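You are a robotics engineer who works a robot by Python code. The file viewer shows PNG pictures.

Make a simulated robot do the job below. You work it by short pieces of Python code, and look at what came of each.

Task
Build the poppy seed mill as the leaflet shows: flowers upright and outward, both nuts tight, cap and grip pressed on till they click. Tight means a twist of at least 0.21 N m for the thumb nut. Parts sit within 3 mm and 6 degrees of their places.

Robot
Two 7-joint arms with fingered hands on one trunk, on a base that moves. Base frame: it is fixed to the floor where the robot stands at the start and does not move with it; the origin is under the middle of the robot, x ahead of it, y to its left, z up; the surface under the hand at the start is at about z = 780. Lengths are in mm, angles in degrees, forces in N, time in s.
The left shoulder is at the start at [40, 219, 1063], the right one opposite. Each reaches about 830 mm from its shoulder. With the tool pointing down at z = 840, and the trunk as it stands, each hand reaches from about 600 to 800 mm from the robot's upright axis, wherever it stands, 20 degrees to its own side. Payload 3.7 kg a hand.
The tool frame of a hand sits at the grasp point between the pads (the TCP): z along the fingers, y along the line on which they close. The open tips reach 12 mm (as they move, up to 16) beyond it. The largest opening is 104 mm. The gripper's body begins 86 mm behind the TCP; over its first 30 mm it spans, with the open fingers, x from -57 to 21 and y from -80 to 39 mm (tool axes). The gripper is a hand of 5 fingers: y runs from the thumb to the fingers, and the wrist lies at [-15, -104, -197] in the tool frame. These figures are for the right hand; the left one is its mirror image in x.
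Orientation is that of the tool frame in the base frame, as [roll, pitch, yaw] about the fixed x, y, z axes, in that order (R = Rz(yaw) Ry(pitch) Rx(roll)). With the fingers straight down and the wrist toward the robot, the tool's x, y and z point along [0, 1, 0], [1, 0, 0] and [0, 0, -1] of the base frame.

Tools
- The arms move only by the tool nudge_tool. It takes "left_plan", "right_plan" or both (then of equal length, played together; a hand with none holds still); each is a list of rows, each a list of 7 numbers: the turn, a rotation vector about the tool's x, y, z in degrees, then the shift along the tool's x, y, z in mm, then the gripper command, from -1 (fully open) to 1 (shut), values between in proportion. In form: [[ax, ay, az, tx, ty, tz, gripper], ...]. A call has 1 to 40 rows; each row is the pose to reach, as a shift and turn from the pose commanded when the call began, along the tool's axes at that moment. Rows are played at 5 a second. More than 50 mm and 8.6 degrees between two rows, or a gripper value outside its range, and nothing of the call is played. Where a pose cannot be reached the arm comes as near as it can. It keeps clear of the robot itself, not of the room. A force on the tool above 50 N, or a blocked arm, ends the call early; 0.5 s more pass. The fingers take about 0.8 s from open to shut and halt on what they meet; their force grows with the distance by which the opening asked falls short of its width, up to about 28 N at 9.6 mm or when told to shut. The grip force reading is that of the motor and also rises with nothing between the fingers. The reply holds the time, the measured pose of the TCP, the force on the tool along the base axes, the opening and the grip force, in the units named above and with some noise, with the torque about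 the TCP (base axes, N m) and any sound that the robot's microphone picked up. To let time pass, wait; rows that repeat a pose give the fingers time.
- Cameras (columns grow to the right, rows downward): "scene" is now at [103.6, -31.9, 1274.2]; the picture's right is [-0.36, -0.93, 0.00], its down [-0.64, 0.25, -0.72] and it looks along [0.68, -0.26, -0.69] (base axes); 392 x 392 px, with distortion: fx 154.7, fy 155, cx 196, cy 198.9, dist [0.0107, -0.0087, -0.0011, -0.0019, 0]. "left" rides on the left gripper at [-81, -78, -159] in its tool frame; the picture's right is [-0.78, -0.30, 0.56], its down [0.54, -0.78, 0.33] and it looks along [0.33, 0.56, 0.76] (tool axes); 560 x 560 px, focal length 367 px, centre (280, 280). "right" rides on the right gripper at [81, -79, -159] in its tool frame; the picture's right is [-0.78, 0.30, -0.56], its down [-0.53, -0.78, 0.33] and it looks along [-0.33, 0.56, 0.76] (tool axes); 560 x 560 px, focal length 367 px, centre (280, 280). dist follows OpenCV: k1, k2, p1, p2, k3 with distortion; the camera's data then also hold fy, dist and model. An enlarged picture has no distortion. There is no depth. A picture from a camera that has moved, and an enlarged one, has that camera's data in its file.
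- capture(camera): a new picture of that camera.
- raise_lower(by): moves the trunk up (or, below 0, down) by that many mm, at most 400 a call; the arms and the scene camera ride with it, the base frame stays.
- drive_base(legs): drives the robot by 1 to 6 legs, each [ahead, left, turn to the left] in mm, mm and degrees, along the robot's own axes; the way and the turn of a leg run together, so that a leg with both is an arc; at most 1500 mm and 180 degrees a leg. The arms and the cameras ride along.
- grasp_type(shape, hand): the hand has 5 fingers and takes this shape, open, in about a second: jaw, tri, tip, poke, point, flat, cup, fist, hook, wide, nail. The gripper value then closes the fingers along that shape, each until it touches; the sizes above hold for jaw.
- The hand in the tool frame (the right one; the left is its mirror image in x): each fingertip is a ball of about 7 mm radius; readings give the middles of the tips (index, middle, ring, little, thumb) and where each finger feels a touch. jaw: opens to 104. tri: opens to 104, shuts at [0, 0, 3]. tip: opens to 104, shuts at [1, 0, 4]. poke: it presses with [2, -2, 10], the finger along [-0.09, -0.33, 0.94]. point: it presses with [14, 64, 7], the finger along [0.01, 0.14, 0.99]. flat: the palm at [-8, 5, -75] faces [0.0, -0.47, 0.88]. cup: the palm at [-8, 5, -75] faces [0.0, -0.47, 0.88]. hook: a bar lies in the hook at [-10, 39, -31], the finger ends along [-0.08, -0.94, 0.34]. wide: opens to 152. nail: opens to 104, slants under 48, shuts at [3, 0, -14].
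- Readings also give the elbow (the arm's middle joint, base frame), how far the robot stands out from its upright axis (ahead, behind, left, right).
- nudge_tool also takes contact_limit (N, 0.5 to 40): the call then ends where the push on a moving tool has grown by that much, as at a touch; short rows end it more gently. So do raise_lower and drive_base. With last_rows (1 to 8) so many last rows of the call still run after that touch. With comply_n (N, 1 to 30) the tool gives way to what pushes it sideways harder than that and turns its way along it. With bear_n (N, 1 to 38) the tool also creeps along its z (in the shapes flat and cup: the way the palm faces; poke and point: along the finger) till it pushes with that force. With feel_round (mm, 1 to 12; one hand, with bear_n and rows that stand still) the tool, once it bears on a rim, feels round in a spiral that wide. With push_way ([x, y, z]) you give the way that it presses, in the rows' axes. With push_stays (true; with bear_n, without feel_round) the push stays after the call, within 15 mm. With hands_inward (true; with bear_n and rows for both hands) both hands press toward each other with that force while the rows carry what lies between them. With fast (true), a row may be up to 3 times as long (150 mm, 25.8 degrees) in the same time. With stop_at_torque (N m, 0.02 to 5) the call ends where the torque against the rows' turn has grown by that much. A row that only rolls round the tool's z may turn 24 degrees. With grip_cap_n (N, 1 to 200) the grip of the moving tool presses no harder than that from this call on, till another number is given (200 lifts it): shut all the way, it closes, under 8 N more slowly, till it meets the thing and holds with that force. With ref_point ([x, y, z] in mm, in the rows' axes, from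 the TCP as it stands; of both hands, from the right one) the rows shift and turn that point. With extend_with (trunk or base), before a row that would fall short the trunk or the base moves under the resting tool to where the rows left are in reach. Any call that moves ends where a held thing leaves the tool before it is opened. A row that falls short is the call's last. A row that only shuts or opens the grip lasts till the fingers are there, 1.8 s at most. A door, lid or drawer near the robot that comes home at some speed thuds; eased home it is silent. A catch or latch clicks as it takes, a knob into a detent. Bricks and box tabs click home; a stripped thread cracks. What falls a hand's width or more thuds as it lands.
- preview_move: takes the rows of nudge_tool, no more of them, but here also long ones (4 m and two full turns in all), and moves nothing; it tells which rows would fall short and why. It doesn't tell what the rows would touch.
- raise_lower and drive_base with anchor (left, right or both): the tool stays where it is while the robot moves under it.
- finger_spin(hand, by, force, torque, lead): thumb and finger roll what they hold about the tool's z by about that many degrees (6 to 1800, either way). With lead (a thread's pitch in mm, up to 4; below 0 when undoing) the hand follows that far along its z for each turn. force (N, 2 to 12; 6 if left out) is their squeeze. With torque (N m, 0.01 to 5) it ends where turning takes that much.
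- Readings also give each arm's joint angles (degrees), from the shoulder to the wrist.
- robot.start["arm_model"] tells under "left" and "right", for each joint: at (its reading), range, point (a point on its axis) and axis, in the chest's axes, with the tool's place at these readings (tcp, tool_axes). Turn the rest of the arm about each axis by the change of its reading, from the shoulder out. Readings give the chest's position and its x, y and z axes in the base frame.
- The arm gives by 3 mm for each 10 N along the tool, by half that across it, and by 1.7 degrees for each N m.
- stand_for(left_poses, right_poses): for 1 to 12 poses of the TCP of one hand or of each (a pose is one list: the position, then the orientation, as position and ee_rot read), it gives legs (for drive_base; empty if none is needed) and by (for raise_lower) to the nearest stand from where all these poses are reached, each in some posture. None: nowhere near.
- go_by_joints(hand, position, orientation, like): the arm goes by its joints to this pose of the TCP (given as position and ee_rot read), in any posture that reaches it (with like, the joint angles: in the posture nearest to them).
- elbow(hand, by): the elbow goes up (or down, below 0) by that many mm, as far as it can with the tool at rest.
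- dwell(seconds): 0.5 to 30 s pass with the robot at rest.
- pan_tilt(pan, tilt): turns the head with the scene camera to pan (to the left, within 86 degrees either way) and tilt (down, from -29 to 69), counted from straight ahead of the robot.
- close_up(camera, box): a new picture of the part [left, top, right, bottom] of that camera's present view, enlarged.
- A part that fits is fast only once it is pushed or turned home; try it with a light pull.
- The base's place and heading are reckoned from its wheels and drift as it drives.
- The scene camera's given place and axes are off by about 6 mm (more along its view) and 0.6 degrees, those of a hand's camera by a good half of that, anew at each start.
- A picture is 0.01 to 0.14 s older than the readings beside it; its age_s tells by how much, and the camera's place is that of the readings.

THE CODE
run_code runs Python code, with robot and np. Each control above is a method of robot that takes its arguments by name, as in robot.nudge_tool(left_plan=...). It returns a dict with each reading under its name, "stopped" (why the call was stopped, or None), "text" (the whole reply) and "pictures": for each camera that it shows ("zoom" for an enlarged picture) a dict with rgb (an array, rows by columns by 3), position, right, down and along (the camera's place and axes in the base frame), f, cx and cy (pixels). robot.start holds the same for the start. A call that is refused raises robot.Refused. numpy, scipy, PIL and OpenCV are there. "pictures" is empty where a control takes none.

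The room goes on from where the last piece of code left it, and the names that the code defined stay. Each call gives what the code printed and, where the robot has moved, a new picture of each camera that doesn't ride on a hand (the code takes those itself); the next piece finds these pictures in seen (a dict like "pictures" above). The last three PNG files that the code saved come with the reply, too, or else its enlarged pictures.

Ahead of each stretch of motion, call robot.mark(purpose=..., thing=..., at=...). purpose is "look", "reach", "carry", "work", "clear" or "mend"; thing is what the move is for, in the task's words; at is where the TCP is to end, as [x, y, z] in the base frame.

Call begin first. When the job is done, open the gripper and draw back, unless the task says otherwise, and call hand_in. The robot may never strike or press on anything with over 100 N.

Request:
begin()

```text
The code runs in /workdir/runs/start0.
t: 0.0
left_position: [528.8, 199.8, 1112.1]
left_ee_rot: [-179.9, 0.0, 90.0]
left_wrist_force: [0.5, 0.2, 0.3]
left_wrist_torque: [0.0, -0.01, -0.01]
left_grip_width: 103.7
left_gripper_force: 0.0
left_shape: jaw
left_fingertips: [[-6.7, 58.2, 3.2], [11.1, 59.3, 3.7], [27.5, 60.2, -0.7], [43.2, 57.0, -18.9], [0.8, -59.1, 1.7]]
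left_joint angles: [93.5, 33.0, -44.3, 91.4, 60.3, -113.4, 40.7]
left_elbow: [315.0, 378.4, 1096.4]
right_position: [499.9, -316.7, 1091.3]
right_ee_rot: [-179.9, 0.0, 90.0]
right_wrist_force: [-0.5, 0.7, -0.3]
right_wrist_torque: [0.02, 0.0, 0.0]
right_grip_width: 103.5
right_gripper_force: 0.0
right_shape: jaw
right_fingertips: [[5.9, 58.5, 3.1], [-10.9, 58.7, 4.2], [-28.0, 58.8, 0.1], [-42.9, 56.6, -19.4], [0.0, -58.9, 1.8]]
right_joint angles: [89.8, 53.3, -43.2, 97.4, -110.0, 107.0, -147.8]
right_elbow: [240.1, -462.9, 1076.0]
trunk travel left (down, up): [-300.0, 171.0]
robot x, y, heading: [0.6, -0.3, -0.1]
stands out: [605.0, 398.0, 459.0, 544.0]
chest position: [2.2, 0.8, 1062.0]
chest axes: [[1.0, 0.0, -0.002], [0.0, 1.0, 0.0006], [0.002, -0.0006, 1.0]]
head pan, tilt: [-21.0, 43.5]
at 0 s; pictures: scene
```

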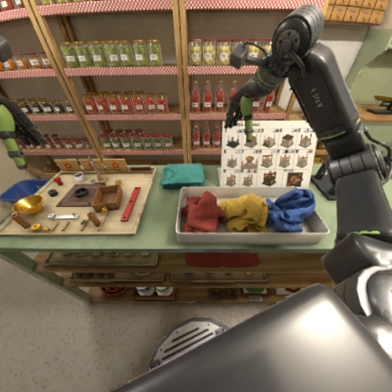

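```python
import numpy as np
from PIL import Image
print(robot.start.keys())
print({k:v for k,v in robot.start['pictures']['scene'].items() if k!='rgb'})
print(robot.start['arm_model'])
def save(p,name,scale=1):
    im=Image.fromarray(np.asarray(p['rgb']).astype(np.uint8))
    if scale!=1: im=im.resize((int(im.width*scale),int(im.height*scale)),Image.LANCZOS)
    im.save(name)
r=robot.close_up(camera='scene',box=[215,110,325,220])
print(r['text'])
p=r['pictures']['zoom']; print(p['rgb'].shape)
save(p,'leaf.png',2)
r=robot.close_up(camera='scene',box=[0,130,160,290])
save(r['pictures']['zoom'],'tray.png',2)
r=robot.capture(camera='right')
save(r['pictures']['right'],'right.png',1.5)
```

```text
dict_keys(['stopped', 'text', 't', 'left_position', 'left_ee_rot', 'left_wrist_force', 'left_wrist_torque', 'left_grip_width', 'left_gripper_force', 'left_shape', 'left_fingertips', 'left_joint angles', 'left_elbow', 'right_position', 'right_ee_rot', 'right_wrist_force', 'right_wrist_torque', 'right_grip_width', 'right_gripper_force', 'right_shape', 'right_fingertips', 'right_joint angles', 'right_elbow', 'trunk travel left (down, up)', 'robot x, y, heading', 'stands out', 'chest position', 'chest axes', 'head pan, tilt', 'pictures', 'arm_model'])
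{'position': array([ 103.6,  -31.9, 1274.2]), 'right': array([-3.584e-01, -9.336e-01,  2.000e-04]), 'down': array([-0.6436,  0.247 , -0.7245]), 'along': array([ 0.6763, -0.2598, -0.6893]), 'f': 154.7, 'cx': 196.0, 'cy': 198.9, 'fy': 155.0, 'dist': array([ 0.0107, -0.0087, -0.0011, -0.0019,  0.    ]), 'model': 'radial', 'age_s': 0.02}
{'left': {'at': [93.46, 33.0, -44.31, 91.38, 60.32, -113.37, 40.72], 'range': [[-66.0, 170.0], [-23.0, 147.0], [-147.0, 147.0], [2.0, 144.0], [-164.0, 164.0], [-115.0, 115.0], [-172.0, 172.0]], 'point': [[37.9, 151.3, 0.6], [37.9, 219.8, 0.5], [117.5, 271.6, 5.5], [310.1, 380.8, 31.8], [356.5, 335.4, 102.2], [419.2, 216.2, 248.9], [452.4, 216.2, 205.1]], 'axis': [[0.0, -1.0, 0.0006], [-0.0624, 0.0006, 0.9981], [-0.837, -0.5447, -0.052], [0.4326, -0.6005, -0.6725], [-0.3148, 0.5984, -0.7368], [-0.5198, -0.7582, -0.3936], [-0.6041, 0.0005, 0.7969]], 'slides': [False, False, False, False, False, False, False], 'tcp': [524.2, 201.1, 52.0], 'tool_axes': [[0.0, 1.0, -0.0006], [1.0, 0.0, 0.0029], [0.0029, -0.0006, -1.0]]}, 'right': {'at': [89.84, 53.28, -43.22, 97.38, -110.0, 107.03, -147.85], 'range': [[-66.0, 170.0], [-23.0, 147.0], [-147.0, 147.0], [2.0, 144.0], [-164.0, 164.0], [-115.0, 115.0], [-172.0, 172.0]], 'point': [[37.9, -150.0, 0.8], [37.9, -218.5, 0.8], [94.8, -294.8, 0.8], [238.5, -464.6, 15.3], [295.7, -431.7, 84.9], [388.9, -330.2, 228.6], [422.1, -330.3, 184.8]], 'axis': [[0.0, -1.0, 0.0006], [-0.0009, -0.0006, -1.0], [0.598, -0.8015, 0.0], [-0.5835, -0.4354, 0.6855], [0.4681, 0.5095, 0.722], [-0.424, 0.8464, -0.3223], [0.6042, -0.0008, -0.7968]], 'slides': [False, False, False, False, False, False, False], 'tcp': [493.9, -315.4, 31.7], 'tool_axes': [[0.0, 1.0, -0.0009], [1.0, 0.0, 0.003], [0.003, -0.0009, -1.0]]}}
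3.55 times; it has an f, cx and cy of its own
(392, 392, 3)
at 0 s; pictures: leaf.png, tray.png, right.png
```

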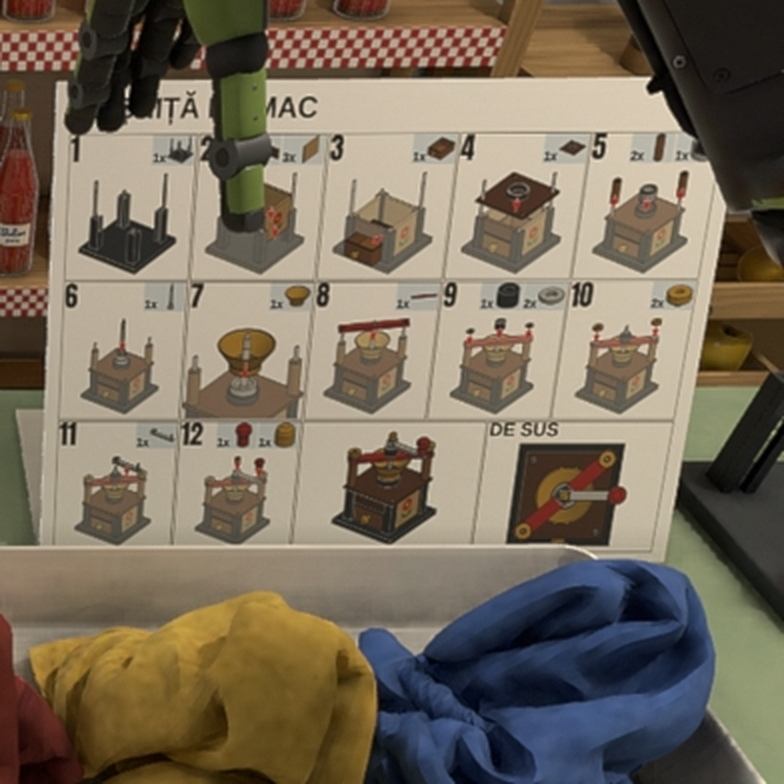

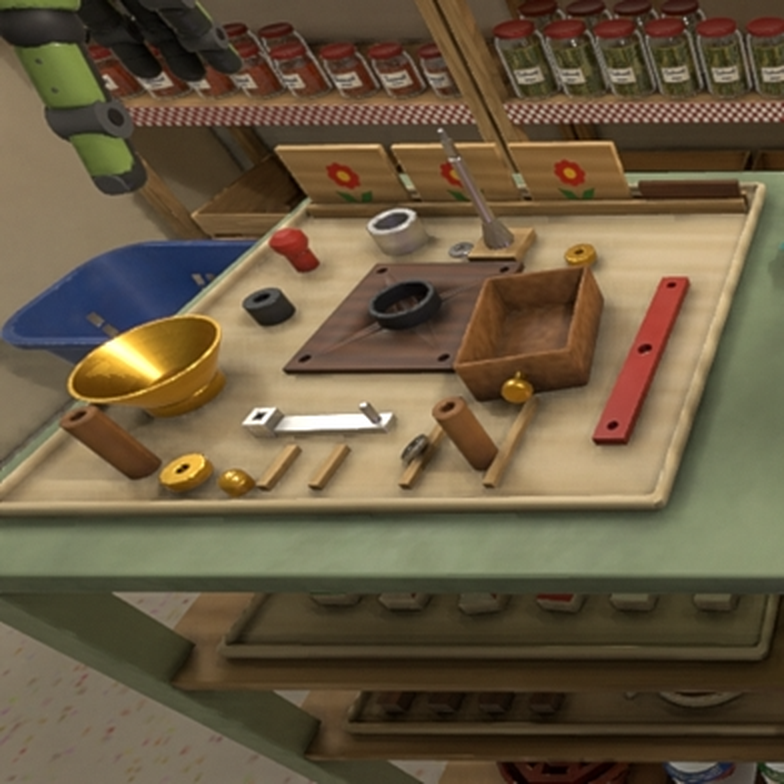

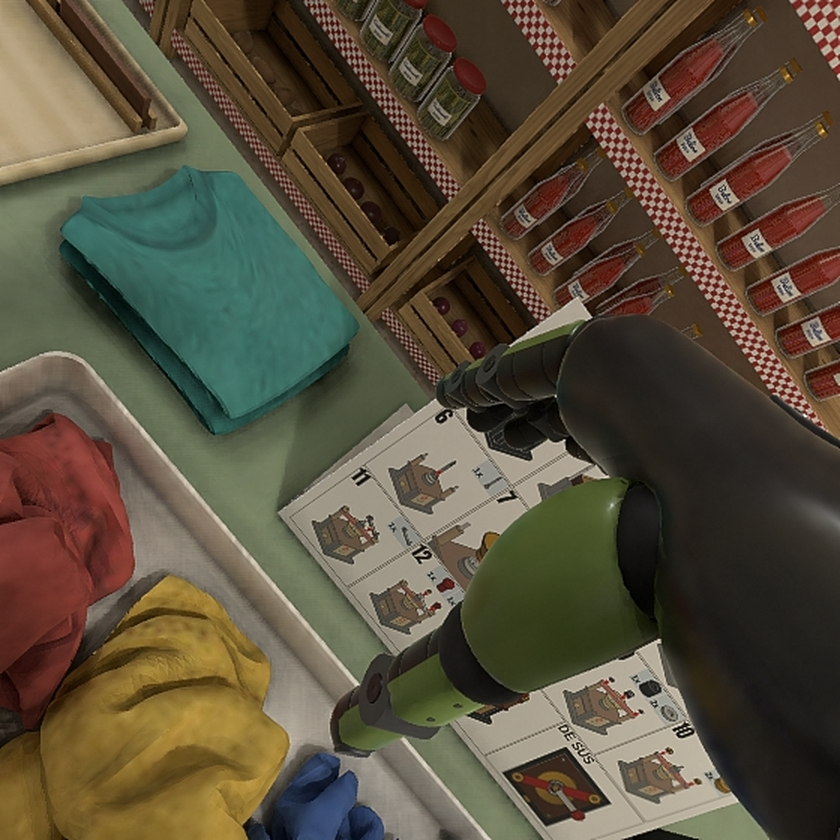

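```python
def zoom(cam,box,name=None,scale=2):
    r=robot.close_up(camera=cam,box=box)
    p=r['pictures']['zoom']
    if name: save(p,name,scale)
    return p
p=zoom('scene',[218,122,274,178],'a.png',3)
p=zoom('scene',[264,116,320,172],'b.png',3)
p=zoom('scene',[250,145,310,205],'c.png',3)
```

```text
at 0 s; pictures: a.png, b.png, c.png
```

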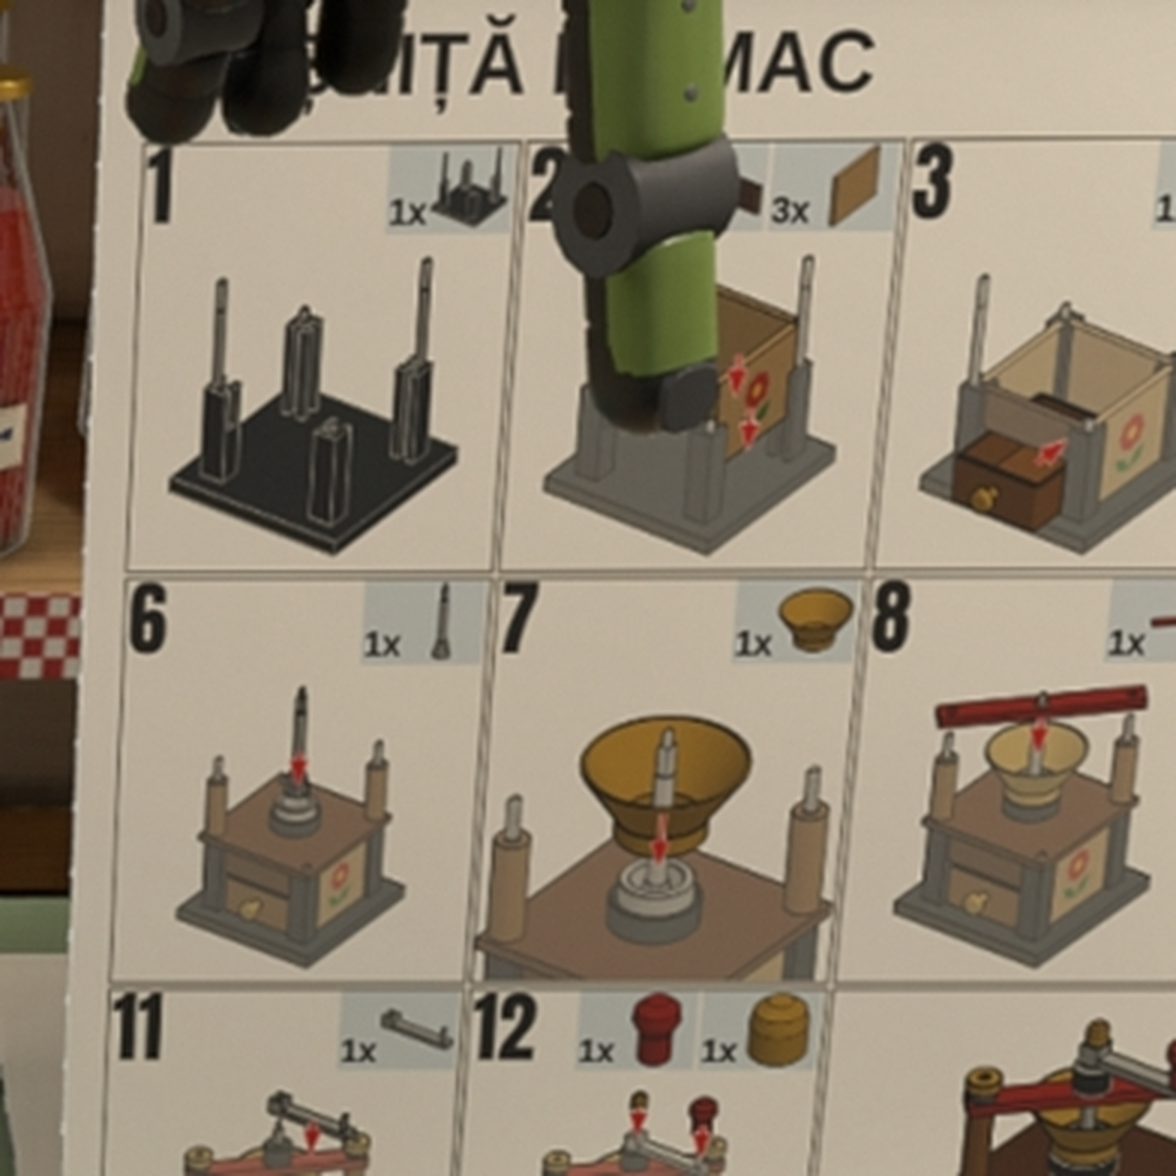

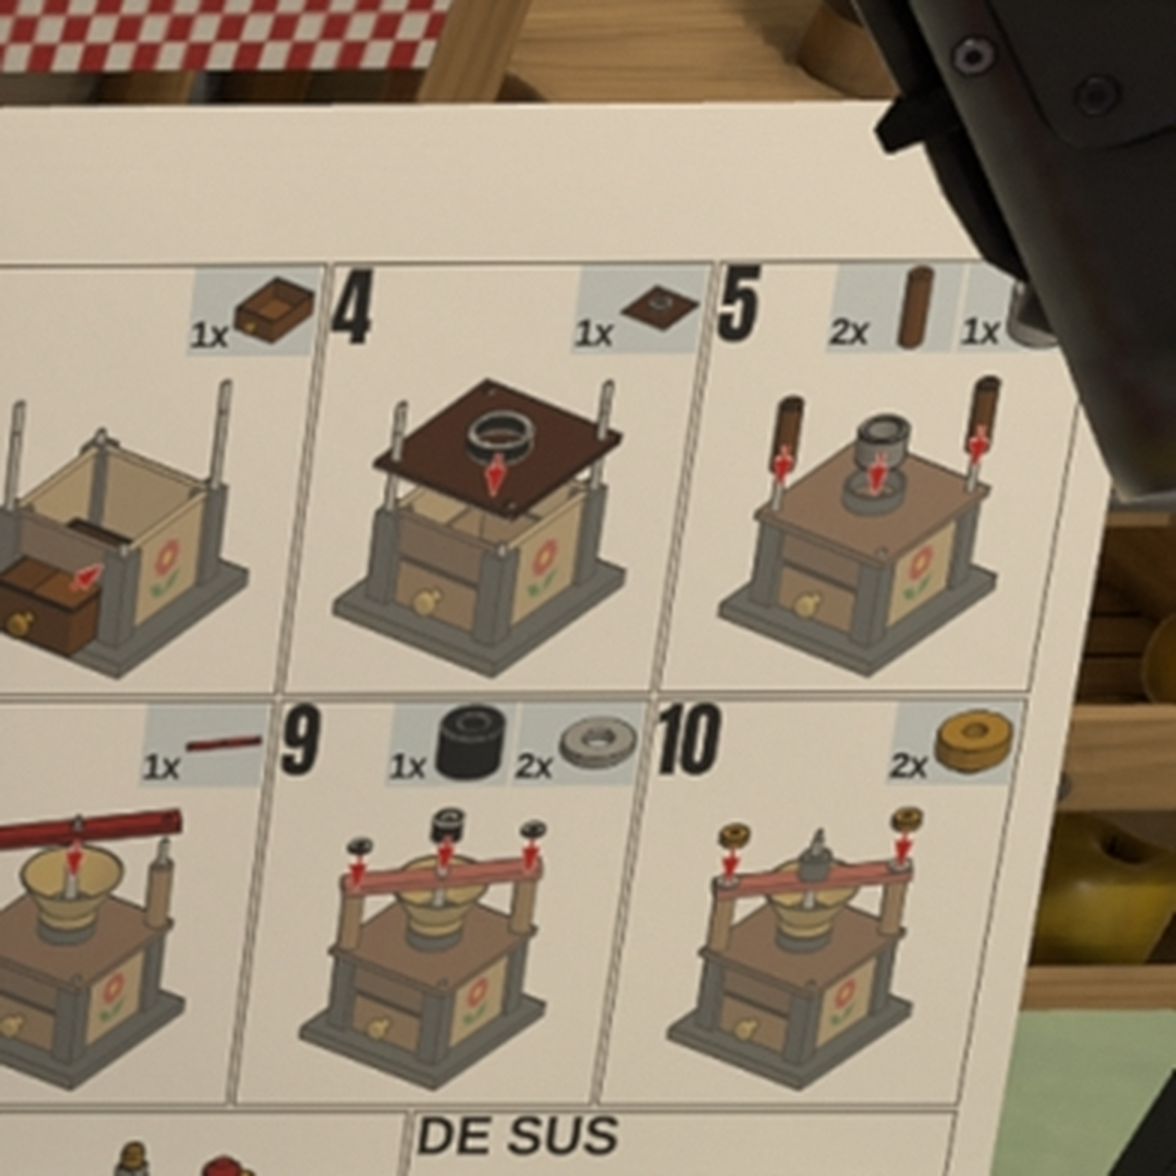

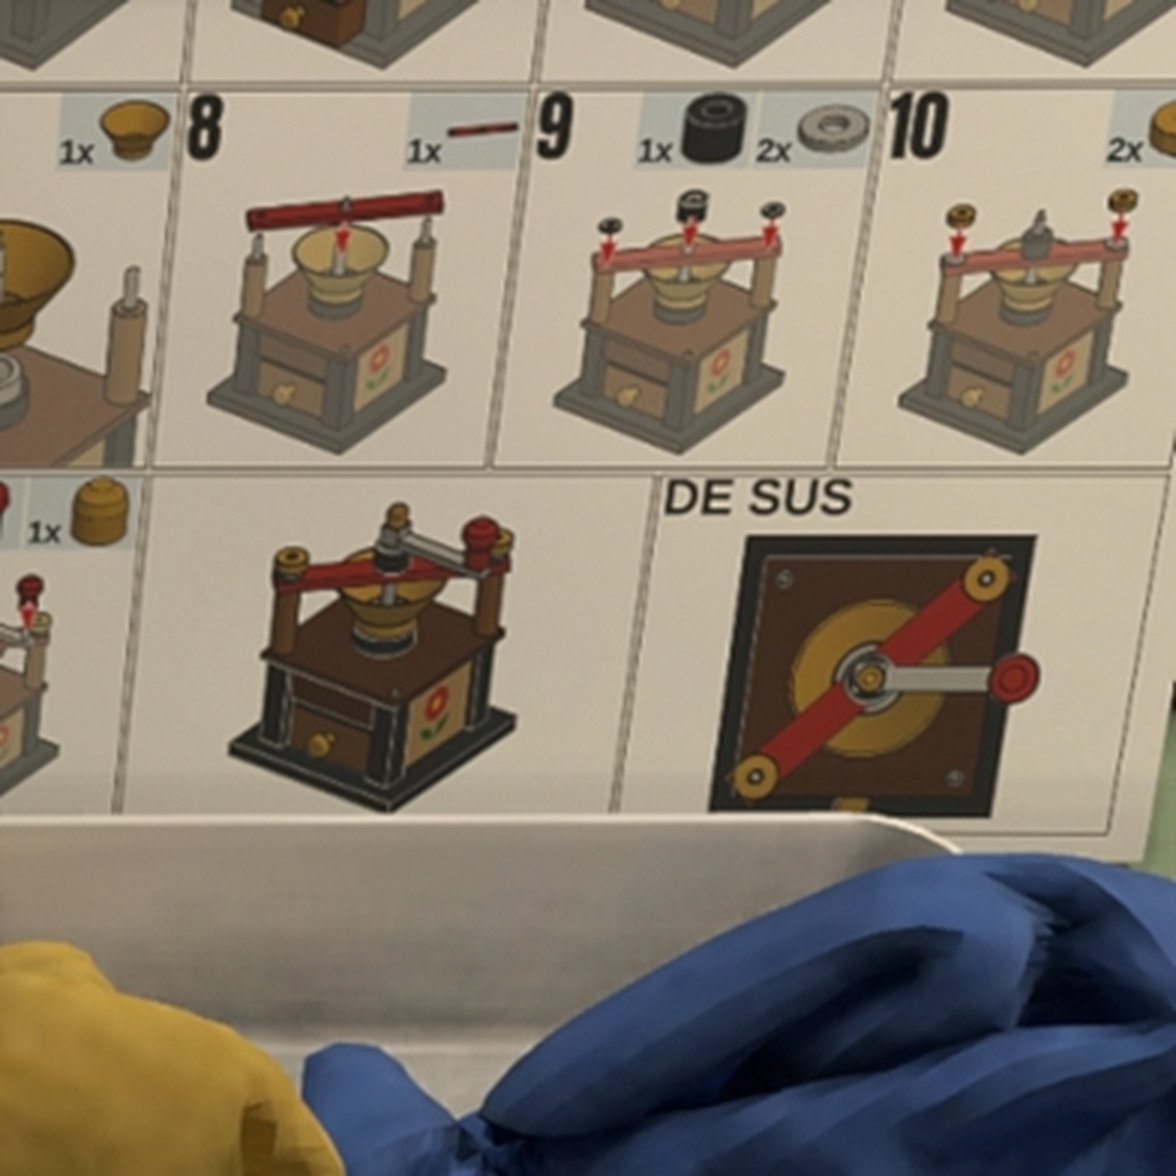

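```python
p=zoom('scene',[290,120,392,222],'a.png',2.5)
r=robot.capture(camera='left'); save(r['pictures']['left'],'b.png',2)
p=zoom('scene',[218,150,274,206],'c.png',3)
```

```text
at 0 s; pictures: a.png, b.png, c.png
```

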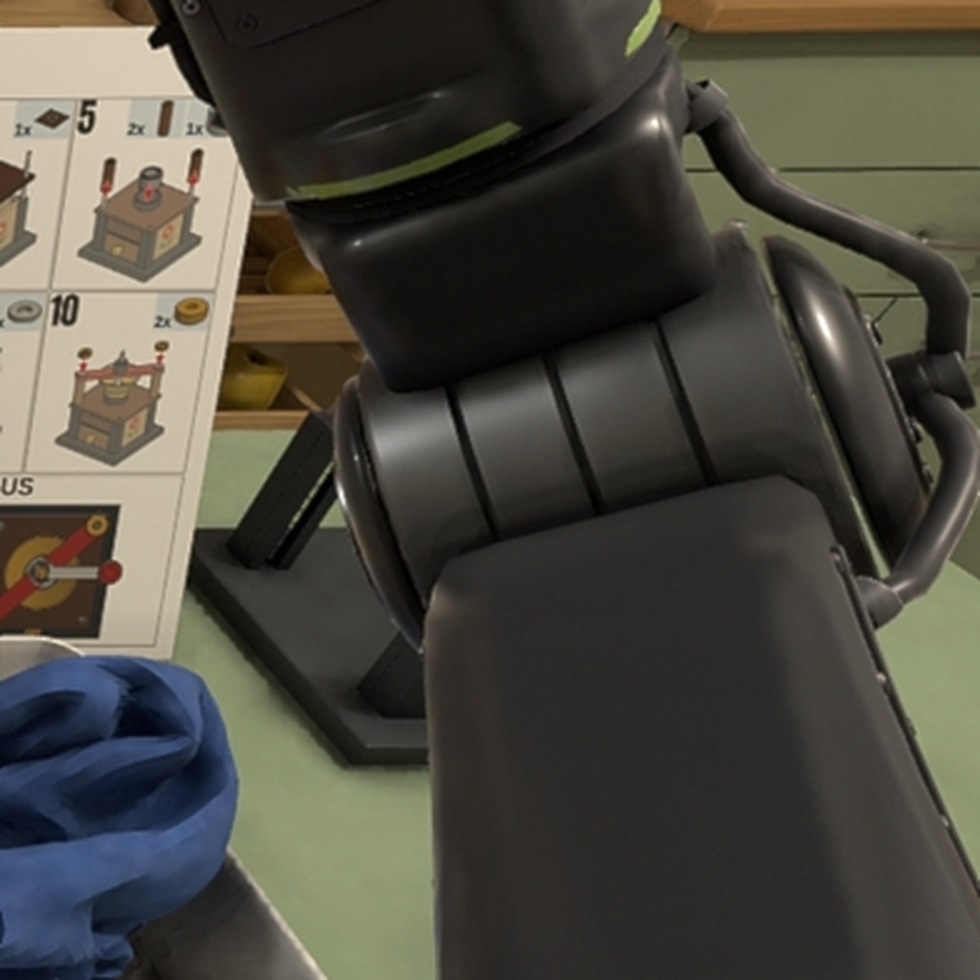

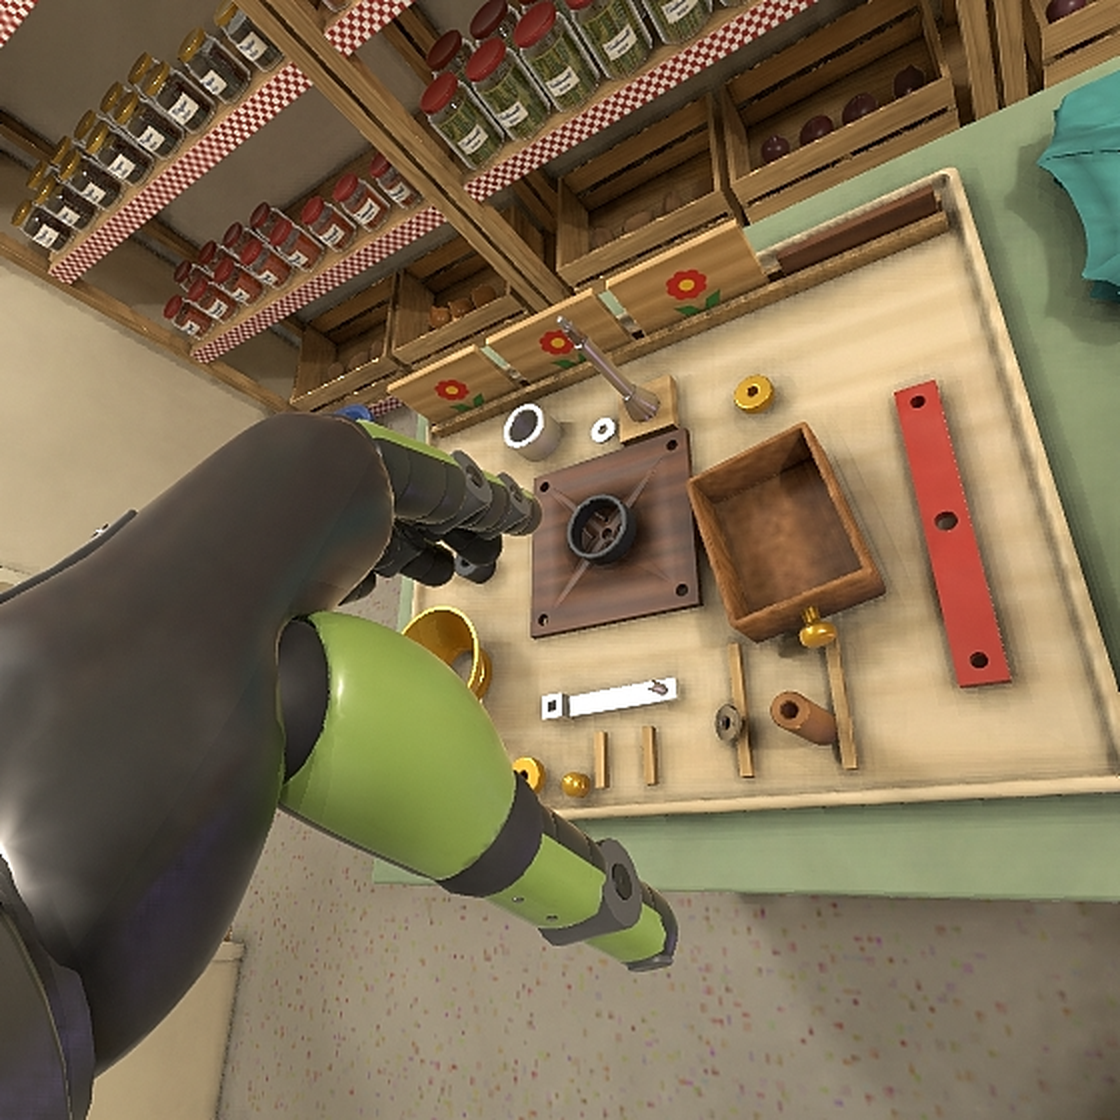

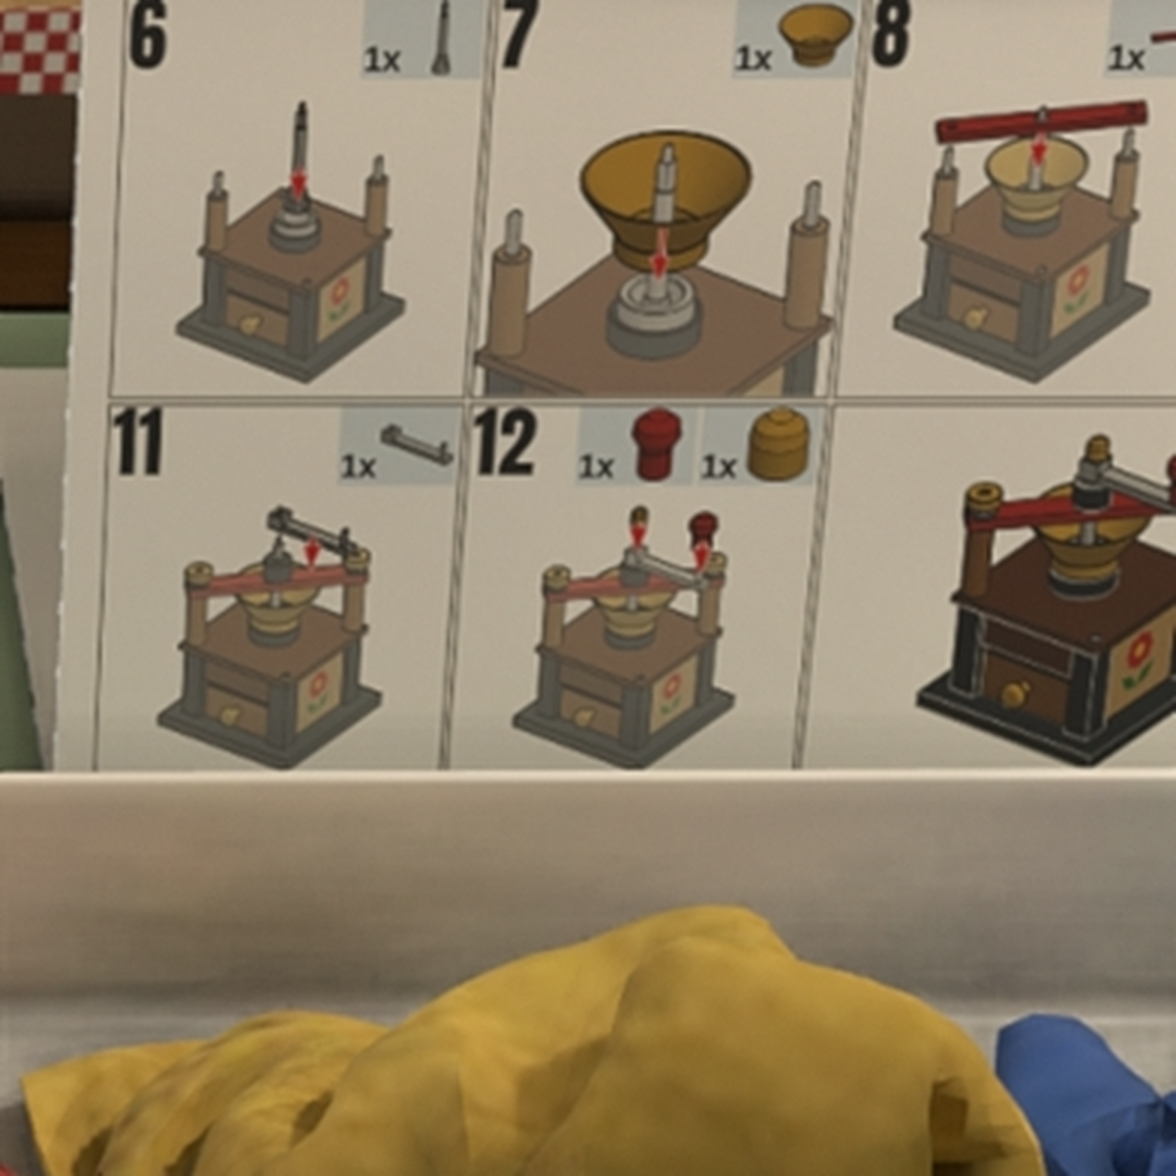

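```python
import cv2
from scipy.spatial.transform import Rotation as Rot
np.set_printoptions(precision=1,suppress=True,linewidth=160)
def ray(p,u,v):
    fx=p['f']; fy=p.get('fy',fx) or fx
    if 'dist' in p and p['dist'] is not None and np.any(p['dist']):
        K=np.array([[fx,0,p['cx']],[0,fy,p['cy']],[0,0,1.]])
        x,y=cv2.undistortPoints(np.array([[[u,v]]],float),K,np.array(p['dist'],float))[0,0]
    else: x,y=(u-p['cx'])/fx,(v-p['cy'])/fy
    d=np.array(p['along'])+x*np.array(p['right'])+y*np.array(p['down'])
    return np.array(p['position'],float),d/np.linalg.norm(d)
def onz(p,u,v,z):
    o,d=ray(p,u,v); return o+d*(z-o[2])/d[2]
def proj(p,X):
    X=np.atleast_2d(np.array(X,float))-np.array(p['position'])
    c=np.stack([X@p['right'],X@p['down'],X@p['along']],1)
    fx=p['f']; fy=p.get('fy',fx) or fx
    K=np.array([[fx,0,p['cx']],[0,fy,p['cy']],[0,0,1.]])
    d=np.array(p['dist'],float) if ('dist' in p and p['dist'] is not None) else np.zeros(5)
    return cv2.projectPoints(c,np.zeros(3),np.zeros(3),K,d)[0][:,0,:]
def tri(obs):
    A=np.zeros((3,3));b=np.zeros(3);R=[]
    for p,u,v in obs:
        o,d=ray(p,u,v);M=np.eye(3)-np.outer(d,d);A+=M;b+=M@o;R.append((o,M))
    X=np.linalg.solve(A,b); return X,[round(float(np.linalg.norm(M@(X-o))),1) for o,M in R]
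S0=robot.start['pictures']['scene']
for n,(u,v) in dict(edgeL=(5,248),edgeR=(330,249),trayFR=(137,235),trayBR=(155,168),binFL=(177,243),binFR=(325,243),frameBL=(310,176),frameFL=(326,199),shirtFL=(162,188),shirtFR=(204,186),back=(160,165)).items():
    print(n,onz(S0,u,v,780))
L0=robot.capture(camera='left')['pictures']['left']
print({k:v for k,v in L0.items() if k!='rgb'})
for n,(u,v) in dict(trayBR=(950,172),trayBL=(412,415),bar1=(918,402),bar3=(978,660),plate1=(532,636),plate2=(700,604),plate3=(690,430)).items():
    print(n,onz(L0,u/2,v/2,785))
def topview(p,x0,x1,y0,y1,z,res=1.0):
    xs=np.arange(x1,x0,-res); ys=np.arange(y1,y0,-res)
    XX,YY=np.meshgrid(xs,ys,indexing='ij')
    P=np.stack([XX.ravel(),YY.ravel(),np.full(XX.size,z)],1)
    uv=proj(p,P).reshape(XX.shape+(2,)).astype(np.float32)
    return cv2.remap(np.asarray(p['rgb']).astype(np.uint8),uv[...,0],uv[...,1],cv2.INTER_CUBIC)
im=topview(S0,-200,1100,-1100,800,780,1.5)
Image.fromarray(im).save('a.png')
```

```text
edgeL [593.7 489.1 780. ]
edgeR [ 187.  -561.7  780. ]
trayFR [485.5  55.9 780. ]
trayBR [918.1 -88.3 780. ]
binFL [400.1 -73.4 780. ]
binFR [ 210.  -566.7  780. ]
frameBL [ 533.3 -867.   780. ]
frameFL [ 371.2 -780.4  780. ]
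shirtFL [722.8 -87.9 780. ]
shirtFR [ 662.5 -290.1  780. ]
back [ 940.5 -122.2  780. ]
{'position': array([ 450.2,  118.8, 1269.6]), 'right': array([-0.3, -0.8, -0.6]), 'down': array([-0.8,  0.5, -0.3]), 'along': array([ 0.6,  0.3, -0.8]), 'f': 366.6, 'cx': 280.0, 'cy': 280.0, 'age_s': 0.026}
trayBR [894.  -78.6 785. ]
trayBL [1088.3  439.9  785. ]
bar1 [741.1  39.2 785. ]
bar3 [570.8 104.4 785. ]
plate1 [754.  382.2 785. ]
plate2 [696.7 238.8 785. ]
plate3 [837.1 181.4 785. ]
at 0 s; pictures: a.png
```

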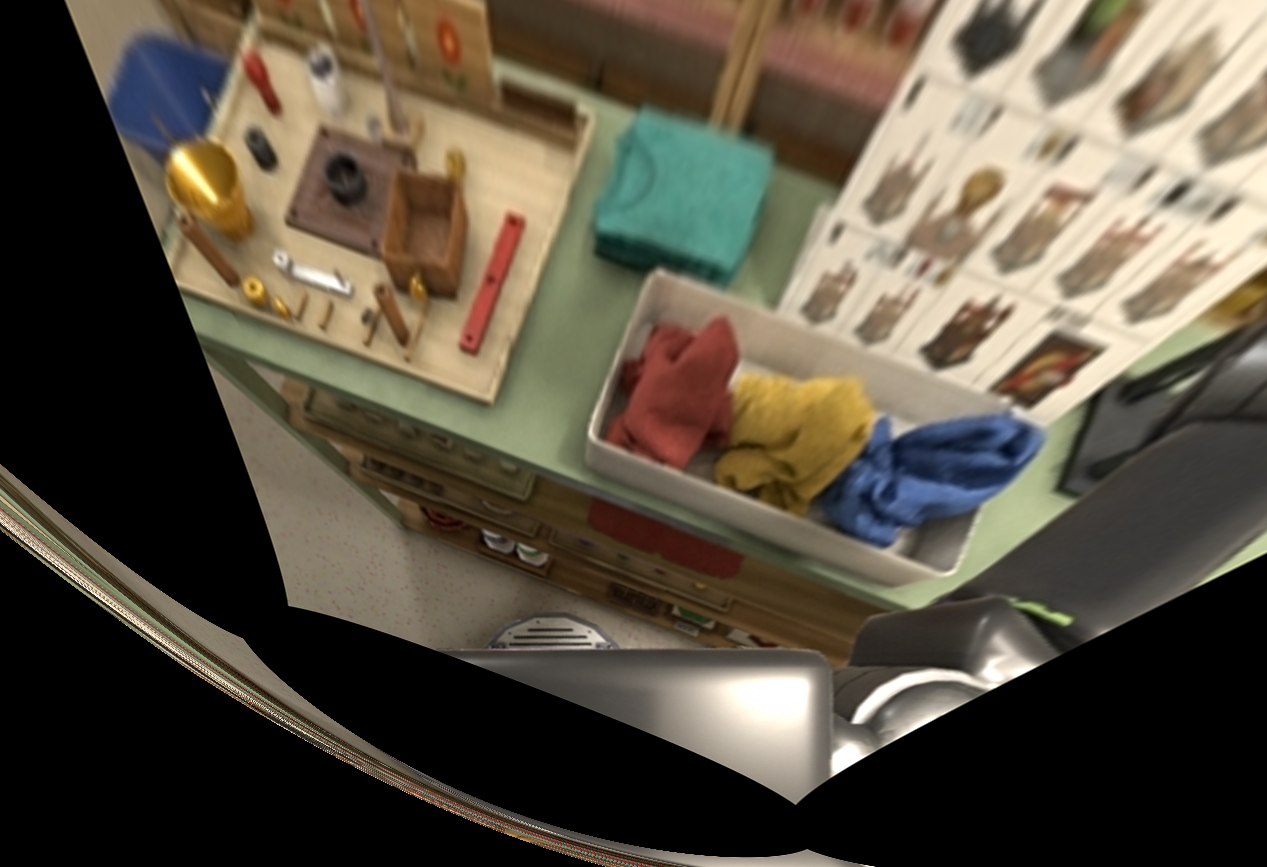

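```python
import time
Z0={}
Z0['l1']=zoom('left',[180,120,340,280],'a.png',2)
Z0['l2']=zoom('left',[240,290,400,450],'b.png',2)
Z0['l3']=zoom('left',[330,60,490,220],'c.png',2)
```

```text
at 0 s; pictures: a.png, b.png, c.png
```

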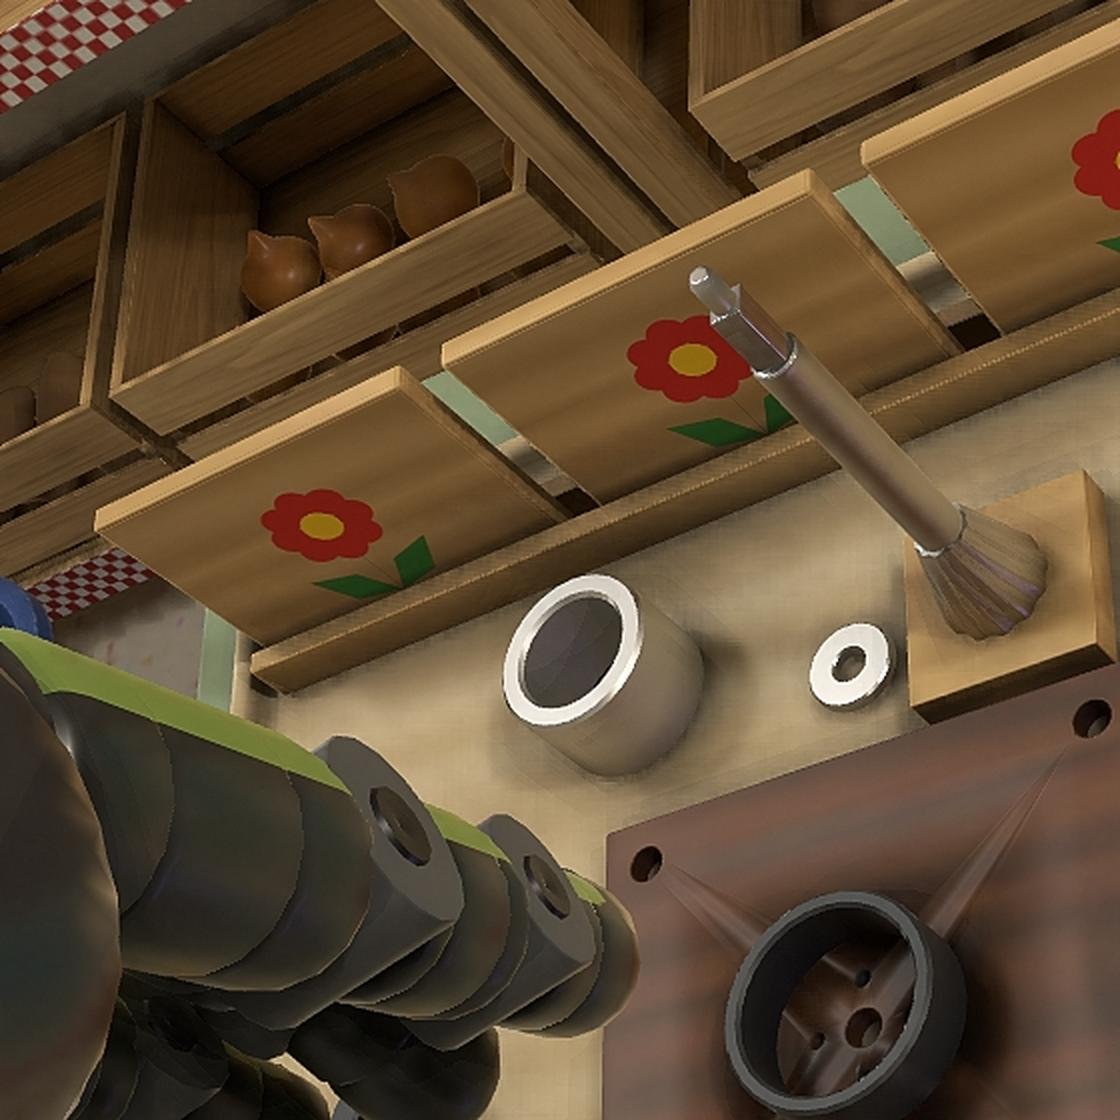

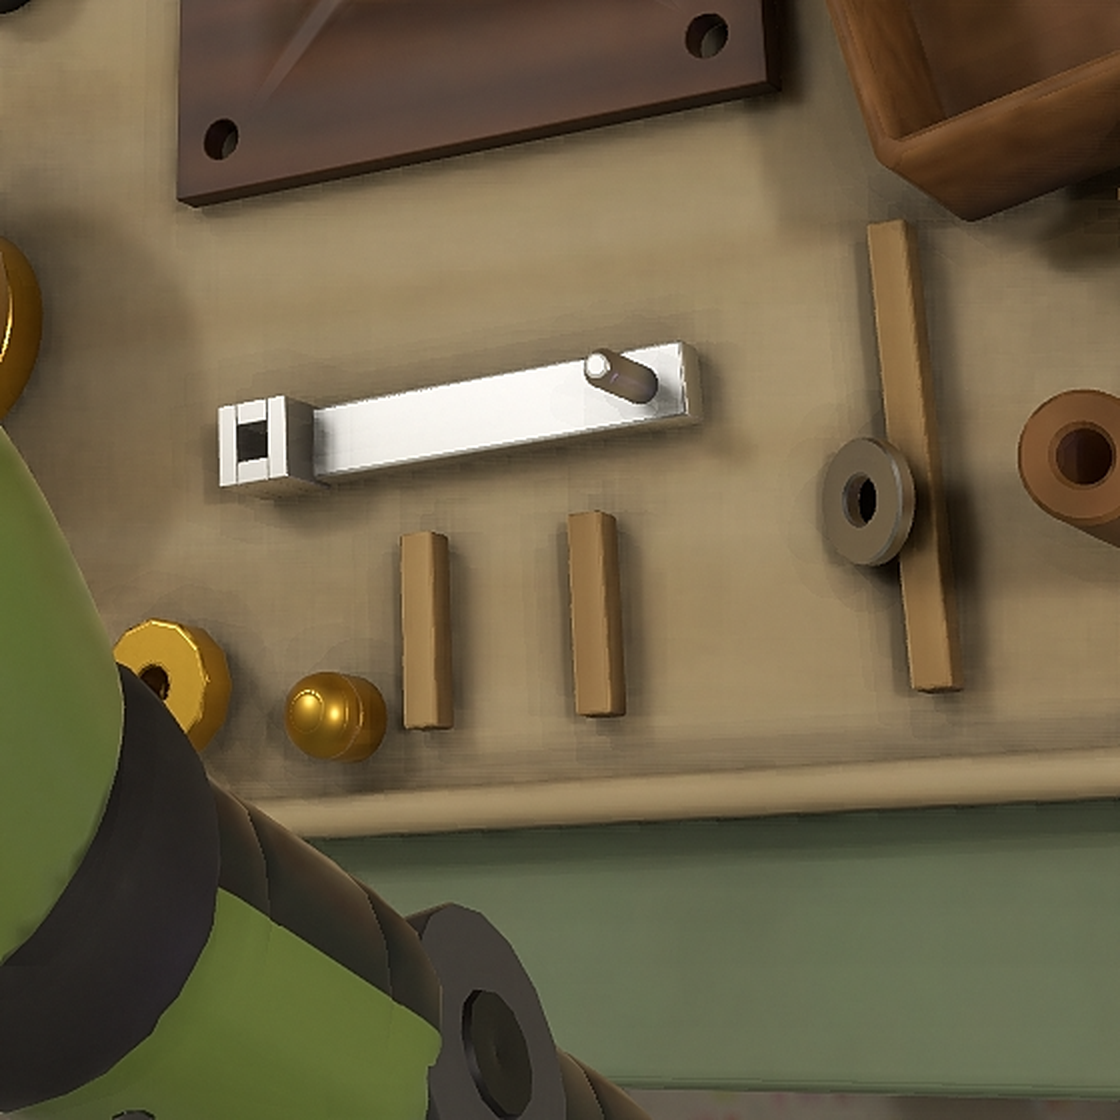

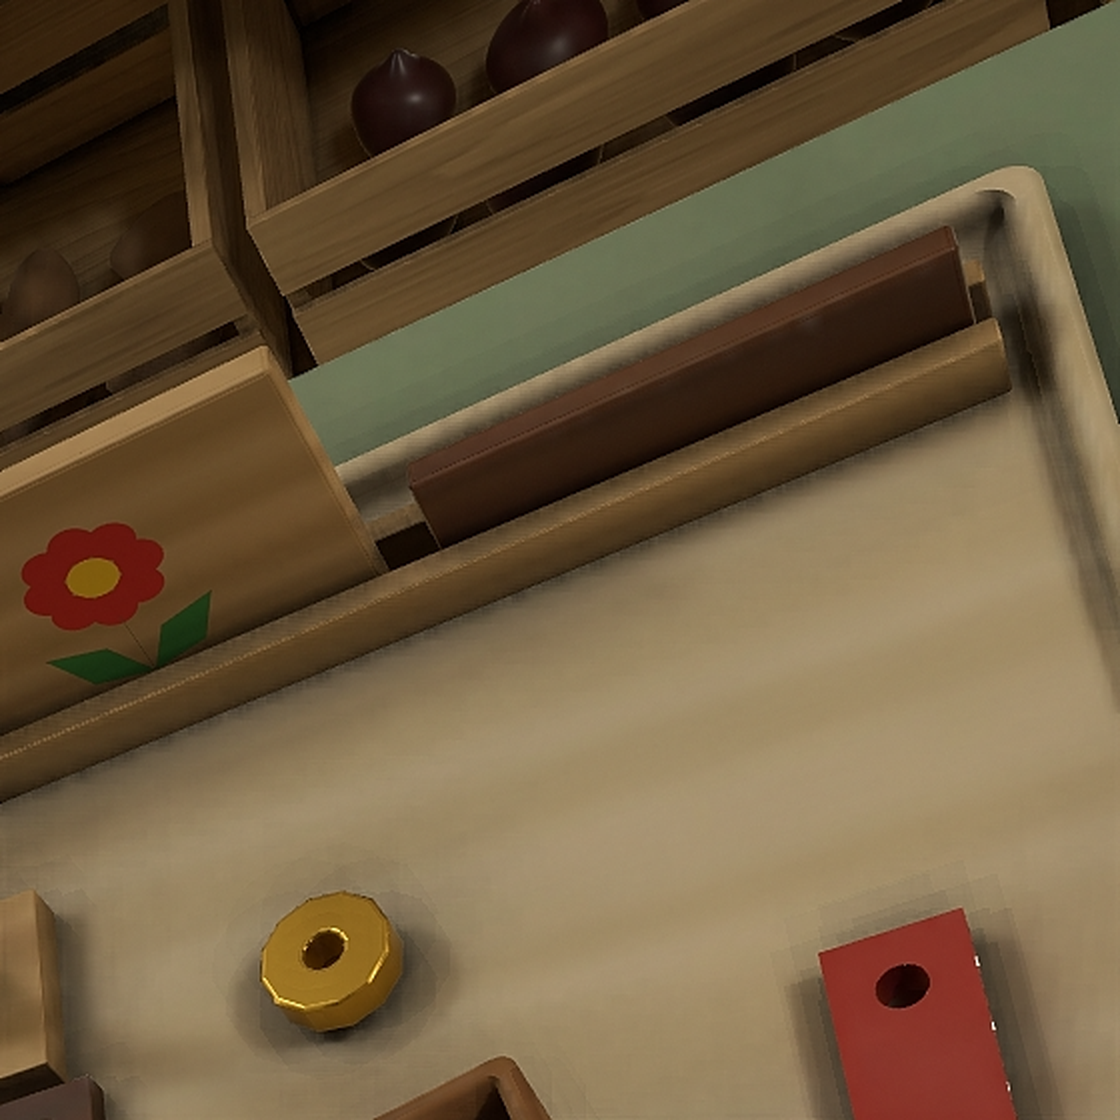

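```python
from scipy.optimize import least_squares
AM=robot.start['arm_model']
def rv(a,deg):
    a=np.array(a,float); return Rot.from_rotvec(a/np.linalg.norm(a)*np.radians(deg)).as_matrix()
def fk(h,q,full=False):
    m=AM[h]; R=np.eye(3); t=np.zeros(3); pts=[]
    for i in range(7):
        p=np.array(m['point'][i]); pts.append(R@p+t)
        Ri=rv(m['axis'][i],q[i]-m['at'][i]); ti=p-Ri@p
        t=R@ti+t; R=R@Ri
    T=R@np.array(m['tcp'])+t; A=R@np.array(m['tool_axes']).T
    return (T,A,pts) if full else (T,A)
print(fk('left',AM['left']['at']))
def ik(h,P,Rt,q0=None,tries=1,seed=0,margin=3):
    m=AM[h]; lo=np.array([r[0] for r in m['range']])+margin; hi=np.array([r[1] for r in m['range']])-margin
    rng=np.random.default_rng(seed); out=[]
    for k in range(tries):
        q=np.array(q0 if q0 is not None else m['at'],float) if k==0 else rng.uniform(lo,hi)
        q=np.clip(q,lo+1e-3,hi-1e-3); qs=q.copy()
        def f(q):
            T,A=fk(h,q); return np.r_[T-P,200*Rot.from_matrix(A@Rt.T).as_rotvec(),0.003*(q-qs)]
        s=least_squares(f,q,bounds=(lo,hi),max_nfev=60)
        out.append((np.linalg.norm(s.fun[:6]),s.x))
    out.sort(key=lambda a:a[0]); return out
def Rdown(yaw): # yaw = direction of tool y in the plane
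    y=np.array([np.cos(np.radians(yaw)),np.sin(np.radians(yaw)),0]); z=np.array([0,0,-1.]); return np.stack([np.cross(y,z),y,z],1)
print(Rdown(0))
for z in (200,300): print(onz(S0,188,319,z),onz(S0,150,365,z))
# counter coords
TH=-21.15
Uc=np.array([np.cos(np.radians(TH)),np.sin(np.radians(TH)),0]); Vc=np.array([-Uc[1],Uc[0],0])
def uv(X): X=np.array(X,float); return np.array([X@Uc,X@Vc,X[2]])
def xy(u,v,z): return u*Uc+v*Vc+np.array([0,0,z])
print(uv(onz(S0,188,319,250)))
p=zoom('scene',[110,230,270,390],'a.png',2)
```

```text
(array([524.2, 201.1,  52. ]), array([[ 0.,  1.,  0.],
       [ 1.,  0., -0.],
       [-0.,  0., -1.]]))
[[-0.  1.  0.]
 [ 1.  0.  0.]
 [ 0.  0. -1.]]
[272.2 -50.3 200. ] [169.9 174.  200. ]
[256.5 -48.6 300. ] [163.8 154.8 300. ]
[264.4  49.2 250. ]
at 0 s; pictures: a.png
```

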